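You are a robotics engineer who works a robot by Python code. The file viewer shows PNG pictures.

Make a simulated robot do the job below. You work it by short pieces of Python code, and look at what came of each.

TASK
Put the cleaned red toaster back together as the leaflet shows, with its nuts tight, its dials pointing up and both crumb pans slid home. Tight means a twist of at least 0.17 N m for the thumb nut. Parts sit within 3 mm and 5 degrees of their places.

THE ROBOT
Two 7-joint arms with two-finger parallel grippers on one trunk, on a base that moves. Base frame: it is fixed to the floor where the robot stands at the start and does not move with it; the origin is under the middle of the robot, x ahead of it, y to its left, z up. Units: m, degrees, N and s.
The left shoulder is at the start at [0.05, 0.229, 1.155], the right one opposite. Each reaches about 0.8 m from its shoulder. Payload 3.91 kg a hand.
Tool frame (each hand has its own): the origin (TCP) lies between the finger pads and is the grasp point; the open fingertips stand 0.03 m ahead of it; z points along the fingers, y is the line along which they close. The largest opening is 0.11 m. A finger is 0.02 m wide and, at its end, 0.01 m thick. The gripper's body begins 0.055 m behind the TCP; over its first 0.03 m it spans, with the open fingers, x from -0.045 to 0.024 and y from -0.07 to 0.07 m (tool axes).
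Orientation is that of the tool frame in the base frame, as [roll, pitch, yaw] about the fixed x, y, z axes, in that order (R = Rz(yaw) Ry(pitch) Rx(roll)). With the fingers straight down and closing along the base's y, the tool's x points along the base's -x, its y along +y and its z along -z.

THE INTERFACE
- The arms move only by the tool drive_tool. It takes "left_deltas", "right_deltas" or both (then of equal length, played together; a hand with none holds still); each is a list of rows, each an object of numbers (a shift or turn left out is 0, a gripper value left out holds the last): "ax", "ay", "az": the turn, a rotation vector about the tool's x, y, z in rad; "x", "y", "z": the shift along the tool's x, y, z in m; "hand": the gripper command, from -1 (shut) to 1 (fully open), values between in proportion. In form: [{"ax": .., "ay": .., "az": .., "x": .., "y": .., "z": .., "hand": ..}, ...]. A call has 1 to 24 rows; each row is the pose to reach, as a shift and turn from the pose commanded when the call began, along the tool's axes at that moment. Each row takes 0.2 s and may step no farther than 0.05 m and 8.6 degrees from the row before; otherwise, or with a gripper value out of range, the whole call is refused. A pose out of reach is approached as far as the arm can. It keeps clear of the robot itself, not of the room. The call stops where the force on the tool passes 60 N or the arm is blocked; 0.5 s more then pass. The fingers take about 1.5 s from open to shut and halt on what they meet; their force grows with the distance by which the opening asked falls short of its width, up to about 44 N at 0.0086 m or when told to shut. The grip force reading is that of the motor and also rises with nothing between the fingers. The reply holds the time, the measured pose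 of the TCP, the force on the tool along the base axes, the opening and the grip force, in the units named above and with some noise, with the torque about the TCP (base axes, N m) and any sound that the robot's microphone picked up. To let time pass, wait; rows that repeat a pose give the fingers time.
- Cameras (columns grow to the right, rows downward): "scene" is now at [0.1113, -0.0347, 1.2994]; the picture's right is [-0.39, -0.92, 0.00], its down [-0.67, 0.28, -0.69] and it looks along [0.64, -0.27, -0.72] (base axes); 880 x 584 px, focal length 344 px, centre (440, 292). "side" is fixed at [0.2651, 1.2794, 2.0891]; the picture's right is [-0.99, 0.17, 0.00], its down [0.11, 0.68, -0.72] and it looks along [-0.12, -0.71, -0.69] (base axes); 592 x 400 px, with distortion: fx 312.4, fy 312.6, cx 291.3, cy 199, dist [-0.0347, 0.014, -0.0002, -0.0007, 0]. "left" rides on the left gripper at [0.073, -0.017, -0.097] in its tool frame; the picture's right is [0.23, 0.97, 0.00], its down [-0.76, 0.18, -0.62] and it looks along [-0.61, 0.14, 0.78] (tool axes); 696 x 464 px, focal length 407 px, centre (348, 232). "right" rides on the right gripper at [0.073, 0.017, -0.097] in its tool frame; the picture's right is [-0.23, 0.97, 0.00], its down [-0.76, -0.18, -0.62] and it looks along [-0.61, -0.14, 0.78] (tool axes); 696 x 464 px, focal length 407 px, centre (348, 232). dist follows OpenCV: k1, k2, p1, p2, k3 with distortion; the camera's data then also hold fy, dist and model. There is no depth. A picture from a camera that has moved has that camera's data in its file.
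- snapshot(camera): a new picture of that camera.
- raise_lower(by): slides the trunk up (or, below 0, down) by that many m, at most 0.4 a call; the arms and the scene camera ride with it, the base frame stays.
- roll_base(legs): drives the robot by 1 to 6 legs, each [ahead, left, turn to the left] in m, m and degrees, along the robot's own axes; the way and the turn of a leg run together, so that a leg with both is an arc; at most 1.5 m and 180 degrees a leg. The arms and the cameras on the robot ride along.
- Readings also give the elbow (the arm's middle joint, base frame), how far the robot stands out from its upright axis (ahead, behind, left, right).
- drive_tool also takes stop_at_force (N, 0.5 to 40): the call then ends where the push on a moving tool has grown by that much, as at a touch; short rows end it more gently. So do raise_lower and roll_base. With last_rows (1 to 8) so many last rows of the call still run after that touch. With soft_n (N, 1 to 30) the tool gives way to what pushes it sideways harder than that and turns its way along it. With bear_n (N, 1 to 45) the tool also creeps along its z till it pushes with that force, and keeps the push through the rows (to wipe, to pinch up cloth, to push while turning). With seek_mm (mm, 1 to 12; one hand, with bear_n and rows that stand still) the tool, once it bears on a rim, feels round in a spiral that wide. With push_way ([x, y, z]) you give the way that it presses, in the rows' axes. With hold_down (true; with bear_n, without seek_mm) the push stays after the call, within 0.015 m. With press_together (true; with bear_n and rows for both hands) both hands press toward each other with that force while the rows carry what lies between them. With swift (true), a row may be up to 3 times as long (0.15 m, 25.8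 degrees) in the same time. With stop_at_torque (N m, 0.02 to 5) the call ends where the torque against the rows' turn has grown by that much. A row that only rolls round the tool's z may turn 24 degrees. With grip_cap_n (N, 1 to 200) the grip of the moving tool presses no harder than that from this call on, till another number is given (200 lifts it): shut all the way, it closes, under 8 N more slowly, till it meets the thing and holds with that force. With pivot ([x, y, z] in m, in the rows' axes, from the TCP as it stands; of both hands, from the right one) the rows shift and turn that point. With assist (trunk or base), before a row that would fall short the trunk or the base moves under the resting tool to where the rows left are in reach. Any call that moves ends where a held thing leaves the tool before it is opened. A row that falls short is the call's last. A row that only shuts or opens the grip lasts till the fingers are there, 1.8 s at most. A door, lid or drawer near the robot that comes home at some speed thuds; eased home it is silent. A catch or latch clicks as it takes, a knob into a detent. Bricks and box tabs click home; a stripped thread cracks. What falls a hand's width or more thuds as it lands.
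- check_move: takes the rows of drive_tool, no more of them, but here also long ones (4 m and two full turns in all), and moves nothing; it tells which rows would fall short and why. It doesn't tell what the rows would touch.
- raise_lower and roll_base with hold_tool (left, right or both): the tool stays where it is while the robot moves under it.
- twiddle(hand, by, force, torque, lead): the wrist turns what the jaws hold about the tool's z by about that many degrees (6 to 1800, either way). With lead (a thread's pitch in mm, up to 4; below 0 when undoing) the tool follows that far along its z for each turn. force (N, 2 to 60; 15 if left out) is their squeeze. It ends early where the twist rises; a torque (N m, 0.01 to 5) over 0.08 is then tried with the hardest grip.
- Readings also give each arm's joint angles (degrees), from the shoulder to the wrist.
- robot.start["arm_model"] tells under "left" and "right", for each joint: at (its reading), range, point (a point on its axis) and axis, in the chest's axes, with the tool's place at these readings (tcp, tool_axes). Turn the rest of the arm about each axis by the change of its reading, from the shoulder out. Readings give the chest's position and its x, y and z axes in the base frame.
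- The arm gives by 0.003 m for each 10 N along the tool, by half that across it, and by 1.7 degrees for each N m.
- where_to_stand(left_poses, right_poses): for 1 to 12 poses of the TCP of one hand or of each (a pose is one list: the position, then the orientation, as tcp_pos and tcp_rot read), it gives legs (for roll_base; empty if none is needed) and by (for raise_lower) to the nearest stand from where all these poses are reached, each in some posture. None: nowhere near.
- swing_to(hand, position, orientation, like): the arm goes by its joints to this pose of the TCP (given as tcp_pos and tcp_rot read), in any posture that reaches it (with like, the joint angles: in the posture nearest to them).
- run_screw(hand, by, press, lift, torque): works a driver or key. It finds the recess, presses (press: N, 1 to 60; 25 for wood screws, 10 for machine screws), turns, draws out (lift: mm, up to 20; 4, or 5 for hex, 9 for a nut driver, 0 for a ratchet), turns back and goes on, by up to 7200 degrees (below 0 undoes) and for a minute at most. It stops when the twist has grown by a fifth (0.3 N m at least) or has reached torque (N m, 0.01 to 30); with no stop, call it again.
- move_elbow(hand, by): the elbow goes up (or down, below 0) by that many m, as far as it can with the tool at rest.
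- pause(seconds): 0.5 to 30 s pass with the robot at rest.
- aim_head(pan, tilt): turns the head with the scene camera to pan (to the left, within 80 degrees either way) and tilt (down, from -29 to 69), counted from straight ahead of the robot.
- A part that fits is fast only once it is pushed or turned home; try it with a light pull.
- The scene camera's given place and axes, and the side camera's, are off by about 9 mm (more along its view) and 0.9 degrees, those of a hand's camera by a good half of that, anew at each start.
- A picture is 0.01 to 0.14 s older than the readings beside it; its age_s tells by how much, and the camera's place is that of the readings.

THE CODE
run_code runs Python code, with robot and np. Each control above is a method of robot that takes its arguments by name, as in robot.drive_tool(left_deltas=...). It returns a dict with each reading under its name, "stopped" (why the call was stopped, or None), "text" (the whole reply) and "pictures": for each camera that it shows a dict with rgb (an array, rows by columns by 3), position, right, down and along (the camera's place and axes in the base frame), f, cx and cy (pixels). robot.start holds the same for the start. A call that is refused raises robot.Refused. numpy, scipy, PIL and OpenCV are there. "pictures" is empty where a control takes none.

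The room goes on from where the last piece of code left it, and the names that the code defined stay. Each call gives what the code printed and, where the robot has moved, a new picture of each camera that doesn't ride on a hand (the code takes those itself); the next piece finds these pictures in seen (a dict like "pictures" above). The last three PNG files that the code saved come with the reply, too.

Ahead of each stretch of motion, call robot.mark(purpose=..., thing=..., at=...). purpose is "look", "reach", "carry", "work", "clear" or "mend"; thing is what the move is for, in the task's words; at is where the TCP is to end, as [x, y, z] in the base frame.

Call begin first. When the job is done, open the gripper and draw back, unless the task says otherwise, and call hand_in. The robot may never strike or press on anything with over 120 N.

Request:
begin()

```text
The code runs in /workdir/runs/start0.
clock: 0.0
left_tcp_pos: [0.25, 0.4037, 1.0949]
left_tcp_rot: [179.9, 0.1, -179.9]
left_force: [-0.9, -0.4, 0.2]
left_moment: [0.07, -0.01, 0.02]
left_grip_width: 0.11
left_finger_force: 0.0
left_joint angles: [47.3, 114.8, -28.6, 129.9, -63.6, 95.0, -154.6]
left_elbow: [-0.027, 0.5155, 1.2484]
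right_tcp_pos: [0.3248, -0.1353, 1.1082]
right_tcp_rot: [180.0, 0.0, 180.0]
right_force: [0.1, -0.4, 0.2]
right_moment: [-0.03, 0.0, 0.03]
right_grip_width: 0.1099
right_finger_force: 0.0
right_joint angles: [89.9, 37.7, -59.2, 123.6, -71.9, 115.2, -90.0]
right_elbow: [0.3091, -0.4046, 1.1676]
trunk travel left (down, up): [-0.375, 0.128]
robot x, y, heading: [0.0014, 0.0008, 0.2]
stands out: [0.378, 0.295, 0.585, 0.475]
chest position: [-0.0002, -0.0001, 1.1549]
chest axes: [[1.0, 0.0, 0.0], [0.0, 1.0, 0.0], [0.0, 0.0, 1.0]]
head pan, tilt: [-23.0, 46.3]
at 0 s; pictures: scene, side
```

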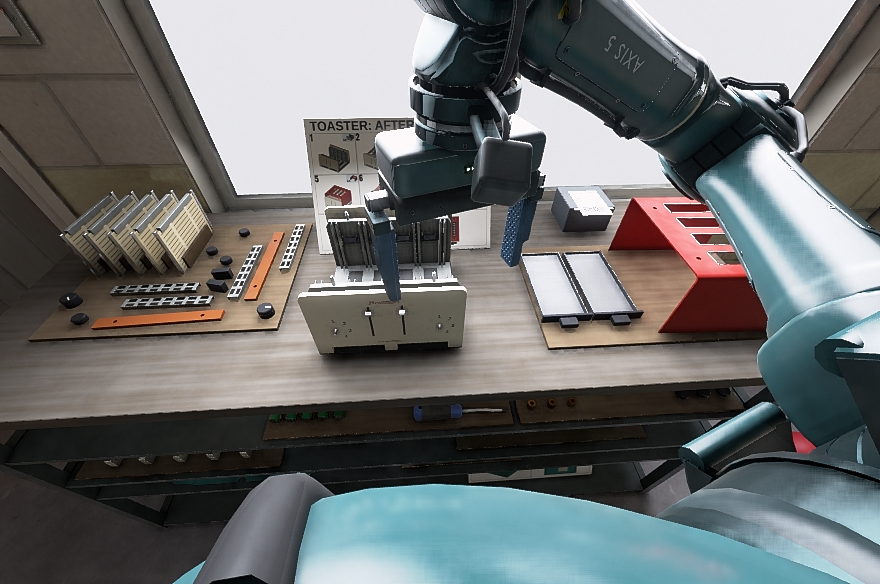

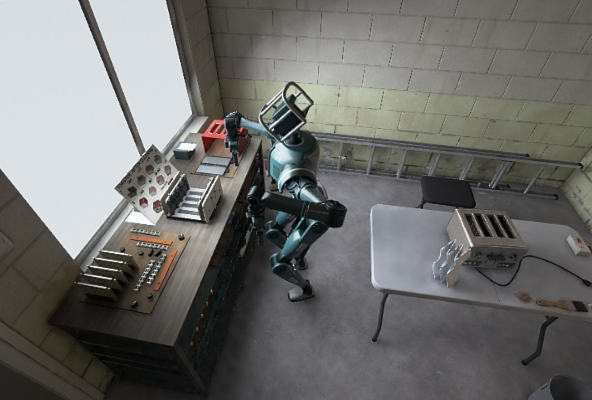

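```python
from PIL import Image
import os, json
print(os.getcwd())
print(robot.start.keys())
for k,v in robot.start.items():
    if k not in ('pictures','text'): print(k, v)
def save(p,name,scale=1,crop=None):
    im=Image.fromarray(p['rgb'])
    if crop: im=im.crop(crop)
    if scale!=1: im=im.resize((int(im.width*scale),int(im.height*scale)),Image.LANCZOS)
    im.save(name)
P={}
for c in ['scene','left','right']:
    r=robot.snapshot(camera=c)
    P[c]=r['pictures'][c]
    print(c,{k:v for k,v in P[c].items() if k!='rgb'})
save(P['left'],'l.png');save(P['right'],'r.png');save(P['scene'],'s.png',3,(20,100,520,380))
```

```text
/workdir/runs/start0
dict_keys(['stopped', 'text', 'clock', 'left_tcp_pos', 'left_tcp_rot', 'left_force', 'left_moment', 'left_grip_width', 'left_finger_force', 'left_joint angles', 'left_elbow', 'right_tcp_pos', 'right_tcp_rot', 'right_force', 'right_moment', 'right_grip_width', 'right_finger_force', 'right_joint angles', 'right_elbow', 'trunk travel left (down, up)', 'robot x, y, heading', 'stands out', 'chest position', 'chest axes', 'head pan, tilt', 'pictures', 'arm_model'])
stopped None
clock 0.0
left_tcp_pos [0.25, 0.4037, 1.0949]
left_tcp_rot [179.9, 0.1, -179.9]
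left_force [-0.9, -0.4, 0.2]
left_moment [0.07, -0.01, 0.02]
left_grip_width 0.11
left_finger_force 0.0
left_joint angles [47.3, 114.8, -28.6, 129.9, -63.6, 95.0, -154.6]
left_elbow [-0.027, 0.5155, 1.2484]
right_tcp_pos [0.3248, -0.1353, 1.1082]
right_tcp_rot [180.0, 0.0, 180.0]
right_force [0.1, -0.4, 0.2]
right_moment [-0.03, 0.0, 0.03]
right_grip_width 0.1099
right_finger_force 0.0
right_joint angles [89.9, 37.7, -59.2, 123.6, -71.9, 115.2, -90.0]
right_elbow [0.3091, -0.4046, 1.1676]
trunk travel left (down, up) [-0.375, 0.128]
robot x, y, heading [0.0014, 0.0008, 0.2]
stands out [0.378, 0.295, 0.585, 0.475]
chest position [-0.0002, -0.0001, 1.1549]
chest axes [[1.0, 0.0, 0.0], [0.0, 1.0, 0.0], [0.0, 0.0, 1.0]]
head pan, tilt [-23.0, 46.3]
arm_model {'left': {'at': [47.33, 114.84, -28.61, 129.91, -63.57, 94.96, -154.56], 'range': [[-66.0, 170.0], [-23.0, 147.0], [-147.0, 147.0], [2.0, 144.0], [-164.0, 164.0], [-115.0, 115.0], [-172.0, 172.0]], 'point': [[0.05, 0.1646, 0.0], [0.05, 0.229, 0.0], [0.0213, 0.3134, 0.0265], [-0.0274, 0.5144, 0.0953], [0.0659, 0.4898, 0.1124], [0.2494, 0.4025, 0.1301], [0.2494, 0.4025, 0.0751]], 'axis': [[0.0, -1.0, 0.0], [0.6778, 0.0, 0.7353], [0.3088, -0.9075, -0.2847], [0.2612, 0.3687, -0.8921], [-0.8996, 0.428, -0.0865], [0.4296, 0.903, 0.0001], [0.0, -0.0001, 1.0]], 'slides': [False, False, False, False, False, False, False], 'tcp': [0.2495, 0.4025, -0.0599], 'tool_axes': [[-1.0, 0.0, 0.0], [0.0, 1.0, 0.0001], [0.0, 0.0001, -1.0]]}, 'right': {'at': [89.91, 37.67, -59.19, 123.55, -71.89, 115.16, -90.01], 'range': [[-66.0, 170.0], [-23.0, 147.0], [-147.0, 147.0], [2.0, 144.0], [-164.0, 164.0], [-115.0, 115.0], [-172.0, 172.0]], 'point': [[0.05, -0.1646, 0.0], [0.05, -0.229, 0.0], [0.1236, -0.2858, -0.0001], [0.3059, -0.4048, 0.0098], [0.325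, -0.3207, 0.0564], [0.3251, -0.1362, 0.1435], [0.3251, -0.1361, 0.0885]], 'axis': [[0.0, -1.0, 0.0], [-0.0016, 0.0, -1.0], [0.7916, -0.611, -0.0013], [-0.3116, -0.4055, 0.8594], [0.0006, 0.9043, 0.4269], [-1.0, 0.0008, -0.0005], [0.0005, 0.0019, -1.0]], 'slides': [False, False, False, False, False, False, False], 'tcp': [0.3252, -0.1358, -0.0465], 'tool_axes': [[-1.0, 0.0006, -0.0005], [0.0006, 1.0, 0.0019], [0.0005, 0.0019, -1.0]]}}
scene {'position': array([ 0.1113, -0.0347,  1.2994]), 'right': array([-0.3899, -0.9208,  0.    ]), 'down': array([-0.6653,  0.2817, -0.6914]), 'along': array([ 0.6366, -0.2696, -0.7225]), 'f': 344.3, 'cx': 440.0, 'cy': 292.0, 'age_s': 0.037}
left {'position': array([0.1773, 0.3843, 1.1913]), 'right': array([-2.276e-01,  9.738e-01,  7.000e-04]), 'down': array([0.7618, 0.1776, 0.623 ]), 'along': array([ 0.6065,  0.1422, -0.7822]), 'f': 407.0, 'cx': 348.0, 'cy': 232.0, 'age_s': 0.032}
right {'position': array([ 0.2515, -0.1196,  1.2048]), 'right': array([0.2268, 0.9739, 0.0024]), 'down': array([ 0.7618, -0.1789,  0.6226]), 'along': array([ 0.6068, -0.1393, -0.7825]), 'f': 407.0, 'cx': 348.0, 'cy': 232.0, 'age_s': 0.035}
at 0 s; pictures: l.png, r.png, s.png
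```

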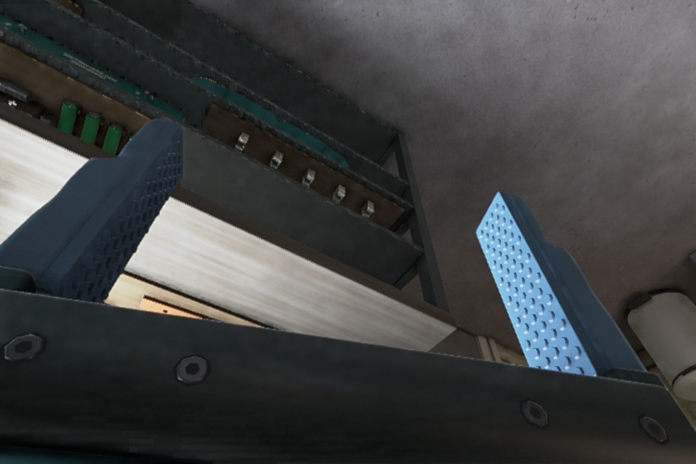

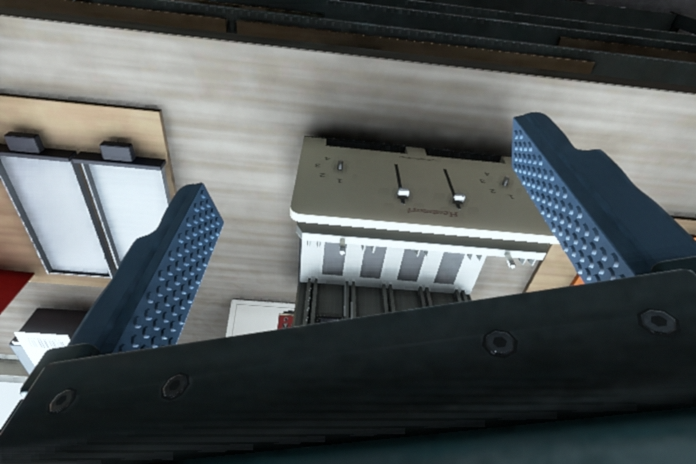

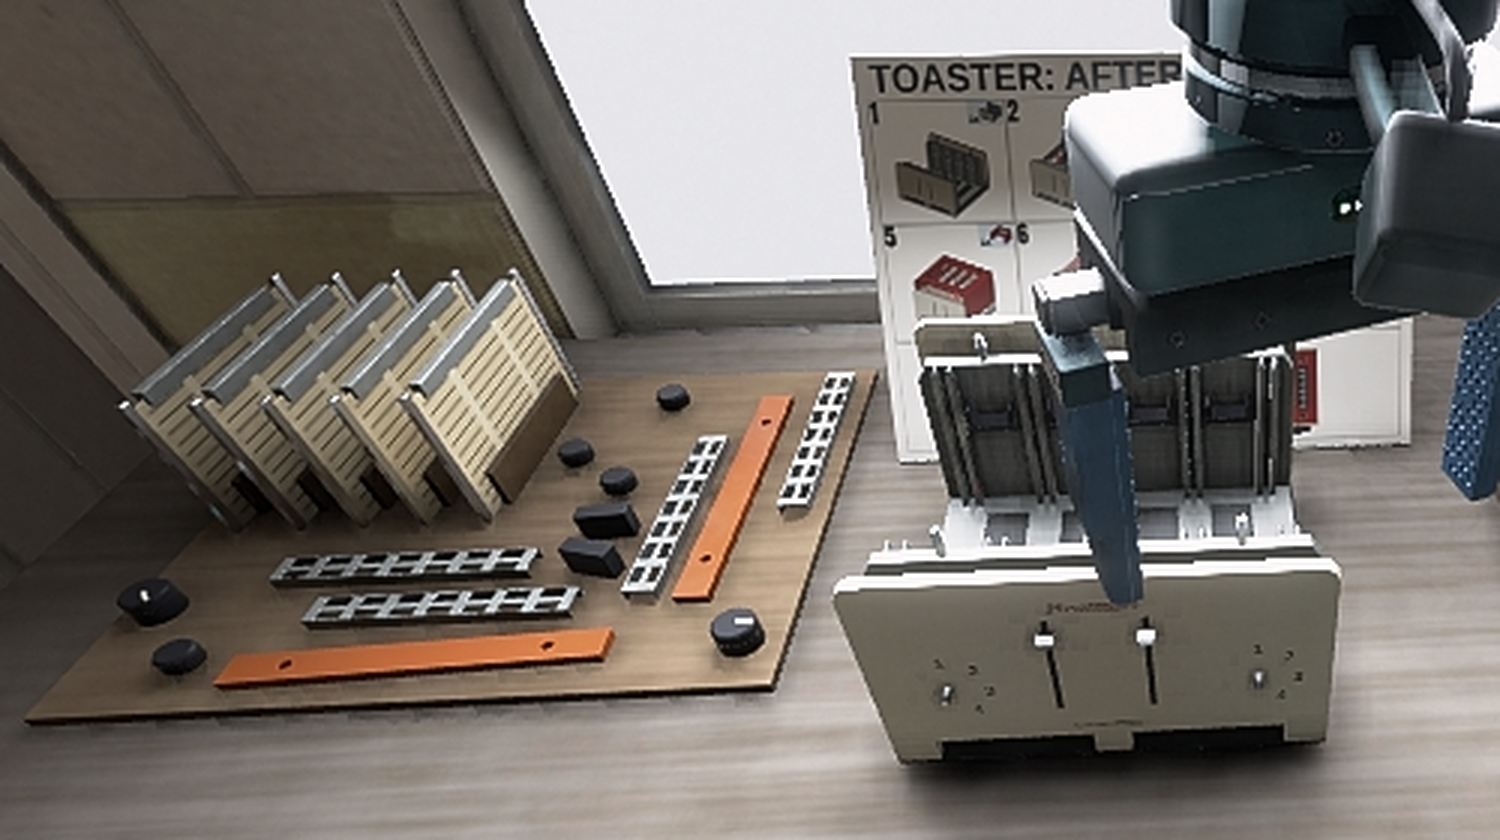

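```python
import cv2
from scipy.spatial.transform import Rotation as Rot
np.set_printoptions(precision=4,suppress=True,linewidth=150)
def ray(p,u,v):
    if 'dist' in p and p.get('dist') is not None:
        K=np.array([[p['f'],0,p['cx']],[0,p.get('fy',p['f']),p['cy']],[0,0,1]])
        x,y=cv2.undistortPoints(np.array([[[u,v]]],float),K,np.array(p['dist'],float))[0,0]
    else:
        x=(u-p['cx'])/p['f'];y=(v-p['cy'])/p['f']
    d=np.array(p['along'])+x*np.array(p['right'])+y*np.array(p['down'])
    return np.array(p['position'],float),d/np.linalg.norm(d)
def onz(p,u,v,z):
    o,d=ray(p,u,v);return o+d*(z-o[2])/d[2]
def tri(*obs):
    A=np.zeros((3,3));b=np.zeros(3);rs=[]
    for p,u,v in obs:
        o,d=ray(p,u,v);M=np.eye(3)-np.outer(d,d);A+=M;b+=M@o;rs.append((o,M))
    X=np.linalg.solve(A,b)
    return X,[round(float(np.linalg.norm(M@(X-o))),4) for o,M in rs]
def proj(p,X):
    d=np.array(X,float)-p['position'];z=d@p['along']
    return np.stack([p['cx']+p['f']*(d@p['right'])/z,p['cy']+p['f']*(d@p['down'])/z],-1)
S=P['scene'];Rr=P['right']
for n,a,b in [('lever L',(368,313),(459,198)),('lever R',(402,312),(403,192)),('shaft L',(335.5,331),(506,182)),('shaft R',(440,326),(340,166)),('mat corner',(549,349),(161,110)),('front bottom R',(462,347),(305,137)),('tab L',(569,322),(117,151))]:
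    print(n,tri((S,*a),(Rr,*b)))
side=robot.snapshot(camera='side')['pictures']['side']
print({k:v for k,v in side.items() if k!='rgb'})
save(side,'a.png',4,(40,90,340,400))
save(S,'b.png',3,(480,150,800,380))
```

```text
lever L (array([ 0.482 , -0.0664,  0.8839]), [0.0021, 0.0021])
lever R (array([ 0.4659, -0.117 ,  0.8803]), [0.0021, 0.0021])
shaft L (array([ 0.5058, -0.0096,  0.8379]), [0.0025, 0.0025])
shaft R (array([ 0.4525, -0.1764,  0.8299]), [0.0028, 0.0028])
mat corner (array([ 0.385 , -0.3818,  0.7314]), [0.0019, 0.0019])
front bottom R (array([ 0.4516, -0.222 ,  0.7417]), [0.0031, 0.0031])
tab L (array([ 0.4154, -0.4494,  0.749 ]), [0.0002, 0.0002])
{'position': array([0.2651, 1.2794, 2.0891]), 'right': array([-0.9862,  0.1657,  0.    ]), 'down': array([ 0.1147,  0.6823, -0.722 ]), 'along': array([-0.1197, -0.712 , -0.6919]), 'f': 312.4, 'cx': 291.3, 'cy': 199.0, 'fy': 312.6, 'dist': array([-0.0347,  0.014 , -0.0002, -0.0007,  0.    ]), 'model': 'radial', 'age_s': 0.07}
at 0 s; pictures: a.png, b.png
```

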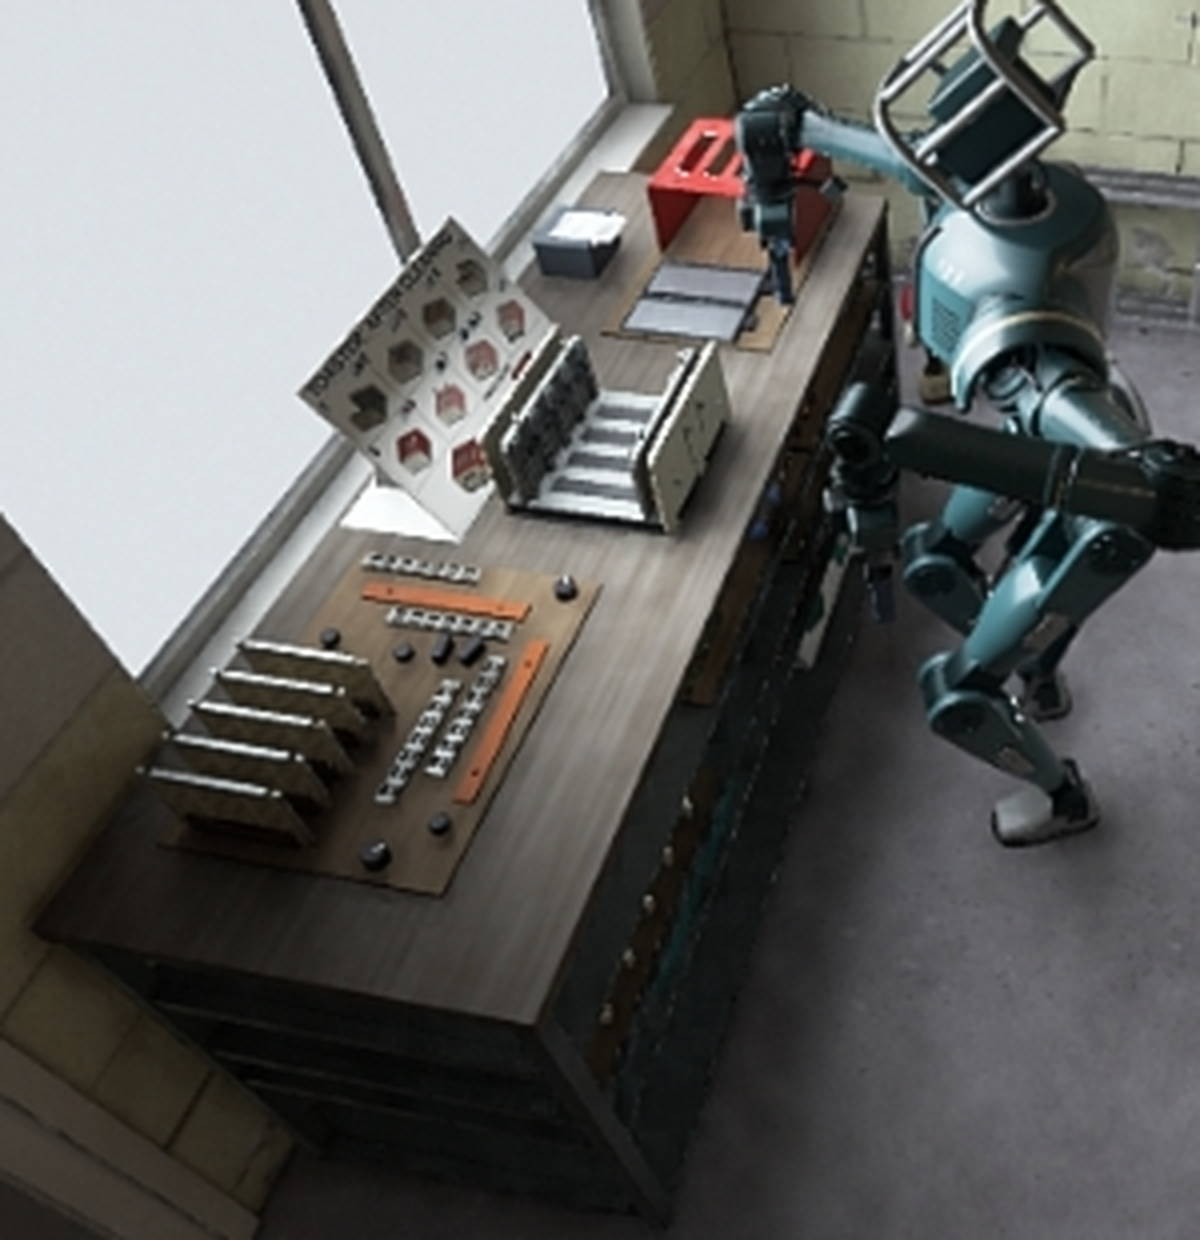

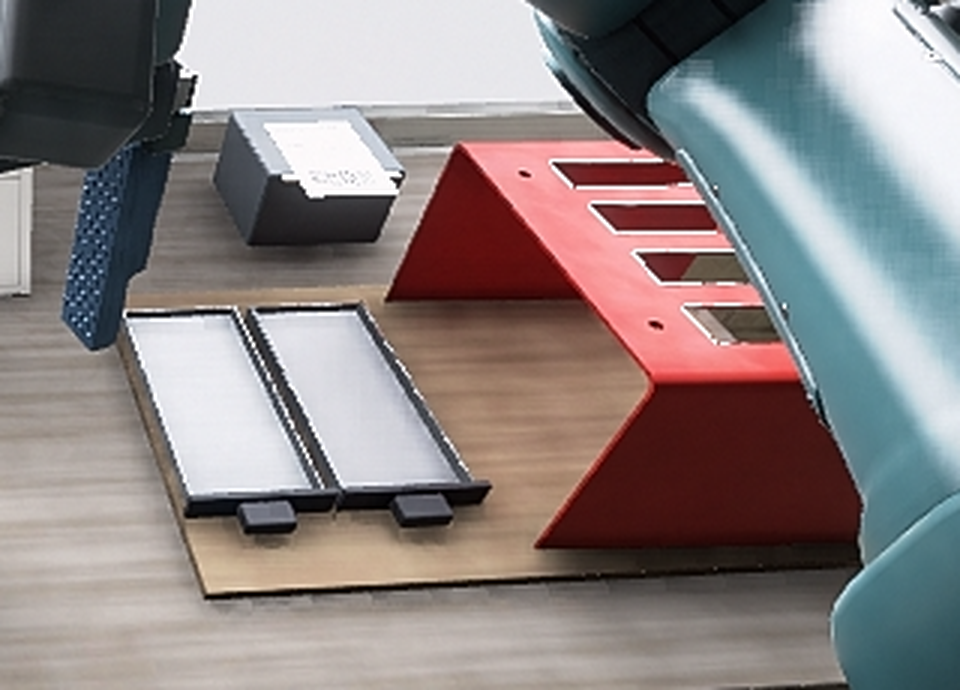

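```python
zt=0.73
for n,uv in [('edge0',(0,421)),('edge1',(400,400)),('edge2',(760,378)),('matL fl',(29,340)),('matL fr',(278,330)),('matL br',(312,224)),('matR fl',(549,349)),('matR fr',(760,339)),('leaflet bl',(320,254)),('leaflet br',(490,248)),('chassis fl',(321,354)),('chassis fr',(462,347)),('back',(250,208)),('back2',(600,200)),('shell a',(609,250)),('shell b',(659,332)),('box',(563,231))]:
    print(n,onz(S,*uv,zt))
print('leaflet TL',tri((S,304,119),(side,40+300/4,90+393/4)))
print('leaflet BL',tri((S,320,254),(side,40+458/4,90+541/4)))
print('mat fl',tri((S,29,340),(side,40+444/4,90+895/4)))
print('mat fr',tri((S,278,330),(side,40+601/4,90+584/4)))
print('chassis ftl',tri((S,298,294),(side,40+645/4,90+465/4)))
print('shell top a',tri((S,633,198),(side,40+648/4,90+183/4)))
print('leaflet TR approx', ray(side,40+450/4,90+216/4))
```

```text
edge0 [0.625  0.5528 0.73  ]
edge1 [ 0.3981 -0.0797  0.73  ]
edge2 [ 0.18   -0.7058  0.73  ]
matL fl [0.8131 0.5694 0.73  ]
matL fr [0.6435 0.1041 0.73  ]
matL br [ 0.9985 -0.0181  0.73  ]
matR fl [ 0.3855 -0.3847  0.73  ]
matR fr [ 0.2391 -0.7924  0.73  ]
leaflet bl [ 0.8567 -0.0169  0.73  ]
leaflet br [ 0.7084 -0.4292  0.73  ]
chassis fl [0.5493 0.0321 0.73  ]
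chassis fr [ 0.4568 -0.2285  0.73  ]
back [1.1539 0.1399 0.73  ]
back2 [ 0.7817 -0.853   0.73  ]
shell a [ 0.581  -0.7092  0.73  ]
shell b [ 0.3321 -0.6181  0.73  ]
box [ 0.6951 -0.6501  0.73  ]
leaflet TL (array([ 0.9766, -0.0698,  1.0084]), [0.0028, 0.0028])
leaflet BL (array([ 0.8429, -0.0183,  0.743 ]), [0.0023, 0.0023])
mat fl (array([0.7778, 0.539 , 0.7587]), [0.0001, 0.0001])
mat fr (array([0.6322, 0.0994, 0.7459]), [0.0029, 0.0029])
chassis ftl (array([0.5482, 0.0275, 0.8979]), [0.0012, 0.0012])
shell top a (array([ 0.5732, -0.699 ,  0.8881]), [0.0003, 0.0003])
leaflet TR approx (array([0.2651, 1.2794, 2.0891]), array([ 0.2712, -0.8173, -0.5084]))
at 0 s; pictures: none, as the robot has not moved
```

```python
save(side,'a.png',6,(220,70,380,320))
print('toe L',onz(side,40+993/4,90+830/4,0.03))
o,d=ray(side,40+920/4,90+680/4)
for y in (0.10,0.13,0.16): print('knee L',o+d*(y-o[1])/d[1])
o,d=ray(side,40+905/4,90+570/4)
for y in (-0.10,-0.13,-0.16): print('knee R',o+d*(y-o[1])/d[1])
TH=np.radians(-19.5)
N=np.array([np.cos(TH),np.sin(TH),0]);T=np.array([-np.sin(TH),np.cos(TH),0]);Z=np.array([0,0,1.])
def W(n,t,z): return N*n+T*t+Z*z
def B(X): return np.array([X@N,X@T,X[2]])
zt=0.745
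for n,uv in [('edge0',(0,421)),('edge1',(400,400)),('edge2',(760,378)),('matL fl',(29,340)),('matL fr',(278,330)),('matL br',(312,224)),('matR fl',(549,349)),('nut far',(244,233)),('nut near',(79,320)),('board5 near',(185,273)),('board5 far',(213,232)),('board1 near',(98,276)),('grid far',(295,246))]:
    print(n,B(onz(S,*uv,zt)))
def pose(n,t,z,yaw=0): return list(W(n,t,z))+[180,0,180-19.5+yaw]
print(robot.where_to_stand(left_poses=[pose(0.62,0.075,1.05),pose(0.62,0.075,0.88),pose(0.8,0.5,0.88),pose(0.8,0.7,0.88),pose(0.8,0.6,1.0)]))
print(robot.where_to_stand(left_poses=[pose(0.9,0.45,0.76)]))
```

```text
toe L [0.0999 0.1654 0.03  ]
knee L [0.2052 0.1    0.4239]
knee L [0.2067 0.13   0.4662]
knee L [0.2082 0.16   0.5086]
knee R [ 0.2053 -0.1     0.4618]
knee R [ 0.204  -0.13    0.4264]
knee R [ 0.2027 -0.16    0.391 ]
edge0 [0.3971 0.7106 0.745 ]
edge1 [0.3944 0.0564 0.745 ]
edge2 [ 0.3977 -0.5891  0.745 ]
matL fl [0.5642 0.787  0.745 ]
matL fr [0.5598 0.3048 0.745 ]
matL br [0.9254 0.308  0.745 ]
matR fl [ 0.4819 -0.2277  0.745 ]
nut far [0.8948 0.4809 0.745 ]
nut near [0.6109 0.7224 0.745 ]
board5 near [0.7439 0.5677 0.745 ]
board5 far [0.9043 0.5652 0.745 ]
board1 near [0.7456 0.7656 0.745 ]
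grid far [0.8307 0.3325 0.745 ]
{'stopped': None, 'text': 'legs: [[0.225, 0.375, 0.0], [0.0, 0.0, -90.0]]\nby: 0.0', 'legs': [[0.225, 0.375, 0.0], [0.0, 0.0, -90.0]], 'by': 0.0, 'pictures': {}}
{'stopped': None, 'text': 'legs: [[0.225, 0.375, 0.0], [0.0, 0.0, -90.0]]\nby: -0.2', 'legs': [[0.225, 0.375, 0.0], [0.0, 0.0, -90.0]], 'by': -0.2, 'pictures': {}}
at 0 s; pictures: scene, side, a.png
```

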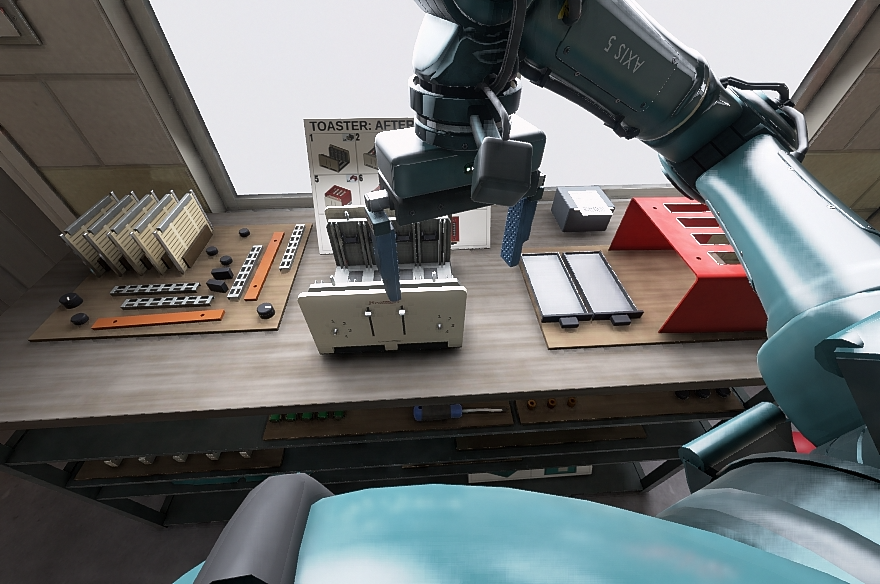

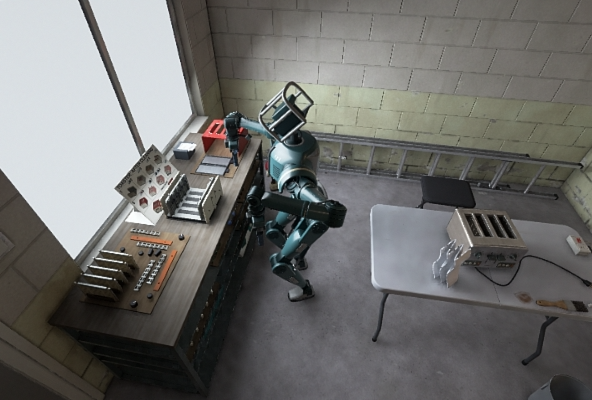

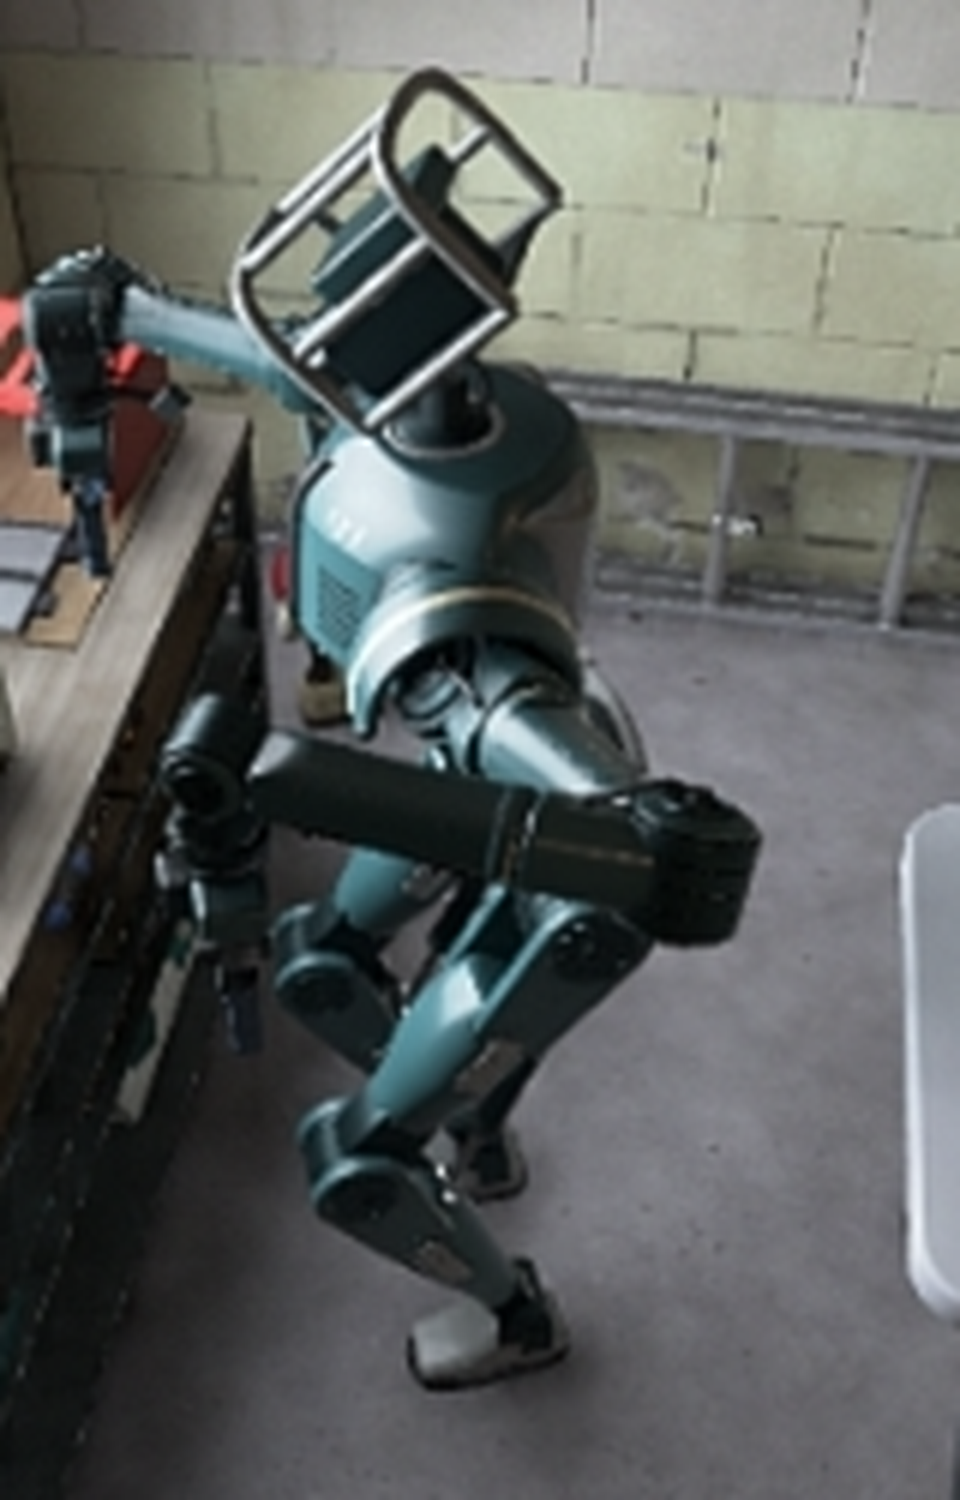

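```python
def sz(u,v): return (S,20+u/3,100+v/3)
def sd(u,v): return (side,40+u/4,90+v/4)
for n,a,b in [('b5 far top',(513,271),(238,645)),('b5 near top',(406,396),(362,668)),('b1 far top',(276,275),(140,772)),('b1 near top',(124,405),(277,797)),('chassis back top L',(917,322),(480,440)),('dial',(738,628),(567,585)),('nut',(673,396),(331,636))]:
    X,e=tri(sz(*a),sd(*b));print(n,B(X),e)
AM=robot.start['arm_model']
def fk(h,q):
    m=AM[h];R=np.eye(3);t=np.zeros(3);pts=[];axs=[]
    for i in range(7):
        a=np.array(m['axis'][i]);a=a/np.linalg.norm(a);p=np.array(m['point'][i])
        pts.append(R@p+t);axs.append(R@a)
        Ri=Rot.from_rotvec(a*np.radians(q[i]-m['at'][i])).as_matrix()
        t=t+R@(p-Ri@p);R=R@Ri
    return R@np.array(m['tcp'])+t, R@np.array(m['tool_axes']).T, np.array(pts),np.array(axs)
from scipy.optimize import least_squares
def ik(h,p,R,q0,margin=4,w=0.0005):
    lim=np.array(AM[h]['range']);lo=lim[:,0]+margin;hi=lim[:,1]-margin
    q0=np.clip(q0,lo+.01,hi-.01)
    def f(q):
        a,b,_,_=fk(h,q)
        return np.r_[a-p,0.2*Rot.from_matrix(R@b.T).as_rotvec(),w*np.radians(q-q0)]
    s=least_squares(f,q0,bounds=(lo,hi),x_scale=50,max_nfev=60)
    return s.x,np.linalg.norm(s.fun[:6])
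R0=np.diag([-1.,1,-1])
def RB(yaw=0,tilt=0,roll=0):
    # tool orientation in bench axes -> base; tilt>0: fingers lean forward (away from camera side)
    return (Rot.from_euler('z',TH)*Rot.from_euler('z',yaw,degrees=True)*Rot.from_euler('y',-tilt,degrees=True)*Rot.from_euler('x',roll,degrees=True)).as_matrix()@R0
def test(h,stand,targets,q0=None):
    n,t,hd,zc=stand
    C=W(n,t,zc);Rc=Rot.from_euler('z',TH+np.radians(hd)).as_matrix()
    q=np.array(AM[h]['at']) if q0 is None else np.array(q0)
    for name,p,R in targets:
        q,e=ik(h,Rc.T@(W(*p)-C),Rc.T@R,q)
        el=B(Rc@fk(h,q)[2][3]+C)
        print(f'{name:12s} err {e:.4f}',np.round(q),'elbow',np.round(el,2))
tg=[('leaf',(0.74,0.06,1.05),RB(0,14)),('b5',(0.81,0.565,0.87),RB(0,0)),('b1',(0.81,0.765,0.87),RB(0,0)),('b1 up',(0.81,0.765,0.93),RB(0,0)),('ch up R',(0.62,-0.04,1.06),RB()),('ch R',(0.62,-0.04,0.89),RB()),('ch L',(0.62,0.19,0.89),RB()),('nut far',(0.885,0.48,0.775),RB()),('nut near',(0.61,0.72,0.775),RB())]
for st in [(0.10,0.42,-70,1.155),(0.12,0.40,-80,1.155),(0.08,0.38,-50,1.155)]:
    print(st);test('left',st,tg)
```

```text
b5 far top [0.9007 0.5593 0.8672] [0.0026, 0.0026]
b5 near top [0.7347 0.5618 0.8655] [0.0034, 0.0034]
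b1 far top [0.8997 0.7397 0.8709] [0.0022, 0.0022]
b1 near top [0.7291 0.7406 0.8717] [0.002, 0.002]
chassis back top L [0.7497 0.2049 0.9023] [0.0026, 0.0026]
dial [0.5973 0.3305 0.7687] [0.0011, 0.0011]
nut [0.8727 0.4647 0.7648] [0.0008, 0.0008]
(0.1, 0.42, -70, 1.155)
leaf         err 0.0000 [  81.   51.  -57.   64. -122.  107. -106.] elbow [0.62 0.33 1.13]
b5           err 0.0000 [  98.  122. -109.   78.  -92.   77. -153.] elbow [0.54 0.68 1.13]
b1           err 0.0439 [  91.  131. -110.   64.  -90.   69. -168.] elbow [0.5  0.71 1.15]
b1 up        err 0.0439 [  86.  133.  -99.   67.  -90.   77. -168.] elbow [0.49 0.72 1.16]
ch up R      err 0.0000 [102.  33. -95.  46. -84.  98. -97.] elbow [0.57 0.25 1.21]
ch R         err 0.0000 [ 85.  34. -97.  48. -86.  80. -96.] elbow [0.57 0.25 1.13]
ch L         err 0.0000 [ 85.  79. -99. 107. -95.  78. -82.] elbow [0.64 0.48 1.15]
nut far      err 0.0000 [  53.   85. -106.   41.  -47.   56. -167.] elbow [0.63 0.52 1.12]
nut near     err 0.0000 [  72.  142. -136.   98.  -76.   33. -168.] elbow [0.44 0.74 1.21]
(0.12, 0.4, -80, 1.155)
leaf         err 0.0000 [-25. 129.   1.  84. -64.  67. -99.] elbow [0.61 0.33 1.32]
b5           err 0.0000 [  62.  131. -114.   79.  -57.   52. -168.] elbow [0.57 0.6  1.24]
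b1           err 0.0645 [  84.  143. -116.   64.  -86.   62. -168.] elbow [0.51 0.66 1.17]
b1 up        err 0.0677 [  79.  143. -108.   63.  -83.   69. -168.] elbow [0.51 0.65 1.2 ]
ch up R      err 0.0000 [107.  57. -99.  73. -82.  98. -84.] elbow [0.63 0.26 1.21]
ch R         err 0.0000 [  90.   57. -104.   74.  -86.   76.  -84.] elbow [0.63 0.25 1.15]
ch L         err 0.0000 [  88.  100. -103.  120.  -97.   77.  -80.] elbow [0.65 0.48 1.15]
nut far      err 0.0000 [ 119.  117. -135.   49.  -88.   67. -163.] elbow [0.61 0.54 1.08]
nut near     err 0.0484 [  64.  143. -143.   95.  -68.   31. -168.] elbow [0.51 0.64 1.24]
(0.08, 0.38, -50, 1.155)
leaf         err 0.0000 [  92.   19.  -71.   33. -118.   96. -119.] elbow [0.54 0.31 1.17]
b5           err 0.0000 [  71.   89.  -90.   65.  -82.   73. -155.] elbow [0.54 0.67 1.15]
b1           err 0.0421 [ 101.  103. -118.   57.  -90.   71. -168.] elbow [0.49 0.72 1.14]
b1 up        err 0.0413 [  86.  104.  -96.   59.  -90.   78. -168.] elbow [0.48 0.73 1.16]
ch up R      err 0.0150 [  99.   -4.  -93.    8.  -85.   96. -118.] elbow [0.45 0.23 1.2 ]
ch R         err 0.0130 [  83.   -4.  -97.    7.  -85.   80. -118.] elbow [0.45 0.23 1.12]
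ch L         err 0.1149 [  80.   11.  -82.    6.  -95.  103. -135.] elbow [0.51 0.28 1.1 ]
nut far      err 0.0141 [  60.   54.  -72.   18.  -90.   69. -168.] elbow [0.58 0.51 1.06]
nut near     err 0.0000 [  55.  115. -115.   95.  -72.   32. -163.] elbow [0.45 0.75 1.21]
at 0 s; pictures: none, as the robot has not moved
```

```python
def brief(r,h=None):
    for k in (['left','right'] if h is None else [h]):
        p=np.array(r[k+'_tcp_pos']);R=Rot.from_euler('xyz',r[k+'_tcp_rot'],degrees=True).as_matrix()
        F=np.array(r[k+'_force'])
        print(k,'B',B(p),'rot',r[k+'_tcp_rot'],'F(B)',np.round(B(F),1),'M(B)',np.round(B(np.array(r[k+'_moment'])),2),'w',r[k+'_grip_width'],'gf',r[k+'_finger_force'],'q',r[k+'_joint angles'])
    print('t',r['clock'],'stopped',r['stopped'])
    for l in r['text'].split('\n'):
        if not l.startswith(('left_','right_','clock','trunk travel','robot x','stands out','chest','head pan')): print('  >',l)
def arc_to(r,n,t,hd):
    x,y,h=r['robot x, y, heading'];g=W(n,t,0)
    th=np.radians(hd+np.degrees(TH)-h)
    d=Rot.from_euler('z',-h,degrees=True).apply([g[0]-x,g[1]-y,0])
    k=1 if abs(th)<1e-6 else (th/2)/np.sin(th/2)
    v=k*Rot.from_euler('z',-th/2).apply(d)
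    return [float(v[0]),float(v[1]),float(np.degrees(th))]
leg=arc_to(robot.start,0.10,0.42,-70);print(leg)
robot.mark(purpose='reach',thing='stand at the bench for the leaflet and the first parts',at=[float(x) for x in W(0.56,0.32,1.095)])
r=robot.roll_base(legs=[leg]);print(r['text']);brief(r)
x,y,h=r['robot x, y, heading'];print(B(np.array([x,y,0])),h+19.5)
```

```text
[-0.09812820531017238, 0.46742306819066076, -89.7]
clock: 4.6
left_tcp_pos: [0.63, 0.0999, 1.0958]
left_tcp_rot: [180.0, 0.0, 89.8]
left_force: [-0.3, 0.2, -0.1]
left_moment: [0.04, -0.03, 0.02]
left_grip_width: 0.11
left_finger_force: 0.1
left_joint angles: [47.3, 114.8, -28.6, 129.9, -63.6, 95.0, -154.6]
left_elbow: [0.7425, 0.3762, 1.2492]
right_tcp_pos: [0.091, 0.0265, 1.1093]
right_tcp_rot: [179.9, 0.1, 89.7]
right_force: [0.0, 0.1, -0.4]
right_moment: [0.0, -0.03, 0.0]
right_grip_width: 0.1099
right_finger_force: 0.0
right_joint angles: [89.9, 37.7, -59.2, 123.6, -71.9, 115.2, -90.0]
right_elbow: [-0.1769, 0.045, 1.1674]
trunk travel left (down, up): [-0.375, 0.128]
robot x, y, heading: [0.2259, 0.3513, -90.4]
stands out: [0.378, 0.295, 0.585, 0.475]
chest position: [0.2276, 0.3507, 1.1545]
chest axes: [[-0.0027, -1.0, 0.0001], [1.0, -0.0027, 0.0003], [-0.0003, 0.0001, 1.0]]
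head pan, tilt: [-23.0, 46.3]
cut short: leg 1
left B [0.5605 0.3045 1.0958] rot [180.0, 0.0, 89.8] F(B) [-0.3  0.1 -0.1] M(B) [ 0.05 -0.01  0.02] w 0.11 gf 0.1 q [47.3, 114.8, -28.6, 129.9, -63.6, 95.0, -154.6]
right B [0.0769 0.0554 1.1093] rot [179.9, 0.1, 89.7] F(B) [-0.   0.1 -0.4] M(B) [ 0.01 -0.03  0.  ] w 0.1099 gf 0.0 q [89.9, 37.7, -59.2, 123.6, -71.9, 115.2, -90.0]
t 4.6 stopped None
  > cut short: leg 1
[0.0957 0.4066 0.    ] -70.9
at 5 s; pictures: scene, side
```

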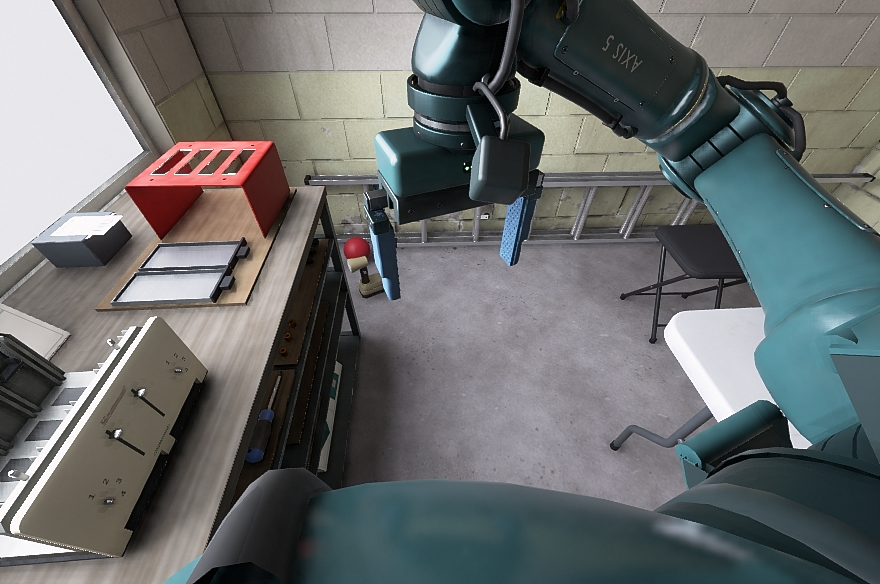

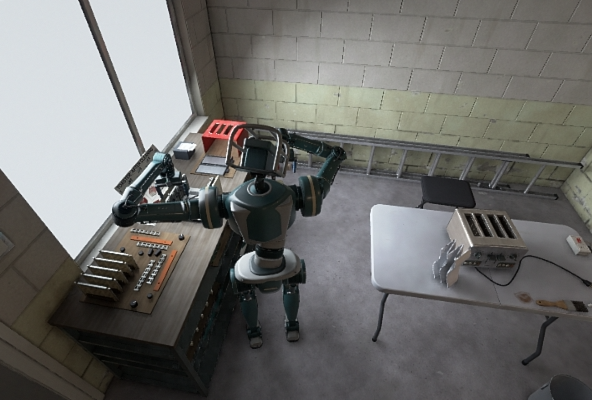

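```python
CMD={};GR={'left':1.0,'right':1.0};LAST={'r':r}
def meas(r,h):
    return np.array(r[h+'_tcp_pos'],float),Rot.from_euler('xyz',r[h+'_tcp_rot'],degrees=True).as_matrix()
def sync(r,hs=('left','right')):
    LAST['r']=r
    for h in hs: CMD[h]=meas(r,h)
sync(r)
def g_of(w): return float(np.clip(w/0.11*2-1,-1,1))
def rows_from(h,poses):
    p0,Ra=CMD[h];rows=[]
    for p,R,g in poses:
        d=Ra.T@(p-p0);a=Rot.from_matrix(Ra.T@R).as_rotvec()
        rows.append(dict(x=float(d[0]),y=float(d[1]),z=float(d[2]),ax=float(a[0]),ay=float(a[1]),az=float(a[2]),hand=float(g)))
    return rows
def plan(h,wps,v=0.04,w=7.5,blend=0.6,n=None,ease=True):
    # wps: list of (p_base,R or None,g or None); returns rounded, eased row poses
    p0,Ra=CMD[h];K=[(p0,Ra,GR[h])]
    for wp in wps:
        p,R,g=(list(wp)+[None,None])[:3]
        K.append((np.array(p,float),K[-1][1] if R is None else R,K[-1][2] if g is None else g))
    L=[max(np.linalg.norm(b[0]-a[0])/v,np.degrees(np.linalg.norm(Rot.from_matrix(a[1].T@b[1]).as_rotvec()))/w,1e-6) for a,b in zip(K,K[1:])]
    C=np.r_[0,np.cumsum(L)];tot=C[-1]
    def at(s):
        s=np.clip(s,0,tot);i=min(np.searchsorted(C,s,side='right')-1,len(L)-1);f=(s-C[i])/L[i];a,b=K[i],K[i+1]
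        return a[0]+f*(b[0]-a[0]),a[1]@Rot.from_rotvec(f*Rot.from_matrix(a[1].T@b[1]).as_rotvec()).as_matrix(),a[2]+f*(b[2]-a[2])
    m=n or int(np.ceil(tot+(1 if ease and tot>1 else 0)-1e-6));m=max(m,1)
    wt=np.ones(m)
    if ease and m>=3: wt[0]=wt[-1]=0.5
    ss=np.cumsum(wt)/wt.sum()*tot;out=[]
    for s in ss:
        p,R,g=at(s);b=min(blend,s,tot-s)
        if b>0: p=np.mean([at(s+e)[0] for e in np.linspace(-b,b,7)],0)
        out.append((p,R,g))
    return out
def run(h,poses,quiet=False,**kw):
    for i in range(0,len(poses),24):
        ch=poses[i:i+24]
        r=robot.drive_tool(**{h+'_deltas':rows_from(h,ch)},**kw)
        LAST['r']=r;GR[h]=ch[-1][2]
        pm,Rm=meas(r,h)
        if r['stopped'] or any(k in kw for k in('bear_n','soft_n','seek_mm')) or np.linalg.norm(pm-ch[-1][0])>0.012:
            CMD[h]=(pm,Rm);break
        CMD[h]=(ch[-1][0],ch[-1][1])
    if not quiet:
        brief(r,h);print('  err mm',np.round(1000*B(pm-poses[-1][0]),1),'deg',np.round(np.degrees(B(Rot.from_matrix(Rm@poses[-1][1].T).as_rotvec())),2))
    return r
def chk(h,poses):
    if len(poses)>24: poses=[poses[int(i)] for i in np.linspace(0,len(poses)-1,24).round()]
    c=robot.check_move(**{h+'_deltas':rows_from(h,poses)});print('check:',c['text']);return c
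def go(h,wps,v=0.04,w=7.5,blend=0.6,n=None,**kw): return run(h,plan(h,wps,v,w,blend,n),**kw)
def mark(pu,th,p): robot.mark(purpose=pu,thing=th,at=[round(float(x),4) for x in p])
SH={}
def snap(c,name=None):
    r=robot.snapshot(camera=c);p=dict(r['pictures'][c])
    if c in('left','right'):
        p['tcp'],p['R']=meas(r if c+'_tcp_pos' in r else LAST['r'],c)
    p['cam']=c
    if name: SH[name]=p
    return p
CAMP={'left':np.array([0.073,-0.017,-0.097]),'right':np.array([0.073,0.017,-0.097])}
def camax(h):
    p=P[h];R=meas(robot.start,h)[1]
    return R.T@np.array([p['right'],p['down'],p['along']]).T
CAMR={h:camax(h) for h in('left','right')}
def vcam(h,p,R):
    A=R@CAMR[h];return dict(position=p+R@CAMP[h],right=A[:,0],down=A[:,1],along=A[:,2],f=407.,cx=348.,cy=232.)
Rl=RB(-14,16);pl=W(0.66,0.075,1.14)-Rl@CAMP['left'];print(B(pl))
vc=vcam('left',pl,Rl)
for q in [(0.945,0.26,1.008),(0.945,-0.16,1.008),(0.80,0.26,0.745),(0.80,-0.16,0.745),(0.875,0.05,0.875)]: print(q,proj(vc,W(*q)))
ps=plan('left',[(pl,Rl)]);chk('left',ps)
```

```text
[0.7581 0.0681 1.0669]
(0.945, 0.26, 1.008) [622.0897 324.8908]
(0.945, -0.16, 1.008) [ 70.4551 298.7351]
(0.8, 0.26, 0.745) [607.4027 -48.1478]
(0.8, -0.16, 0.745) [113.7881 -46.4899]
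(0.875, 0.05, 0.875) [344.45   123.1593]
check: every row is in reach
at 5 s; pictures: scene, side
```

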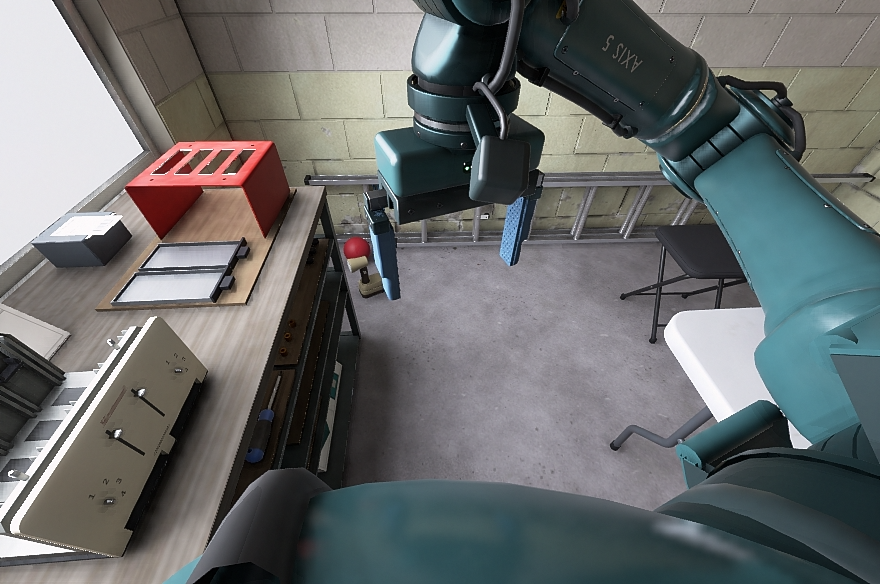

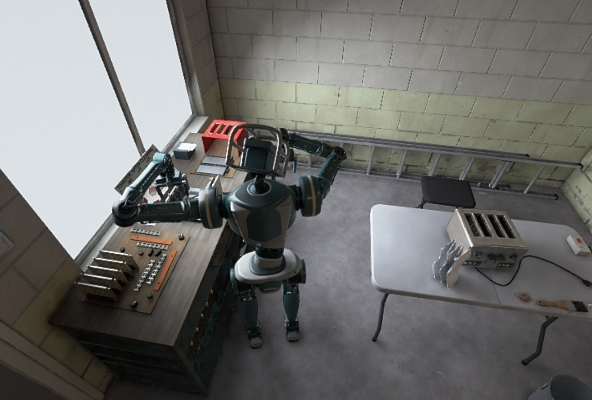

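```python
S2=snap('scene','s2')
mark('look','leaflet and chassis',CMD['left'][0])
r=robot.aim_head(pan=42,tilt=40)
S3=snap('scene','s3');L1=snap('left','l1')
save(L1,'l.png',1.5);save(S3,'s.png',3,(280,130,620,440))
print({k:v for k,v in S3.items() if k!='rgb'})
```

```text
{'position': array([0.2919, 0.2495, 1.3096]), 'right': array([-0.7463, -0.6657,  0.    ]), 'down': array([-0.4271,  0.4788, -0.767 ]), 'along': array([ 0.5106, -0.5724, -0.6416]), 'f': 344.3, 'cx': 440.0, 'cy': 292.0, 'age_s': 0.027, 'cam': 'scene'}
at 6 s; pictures: scene, side, l.png, s.png
```

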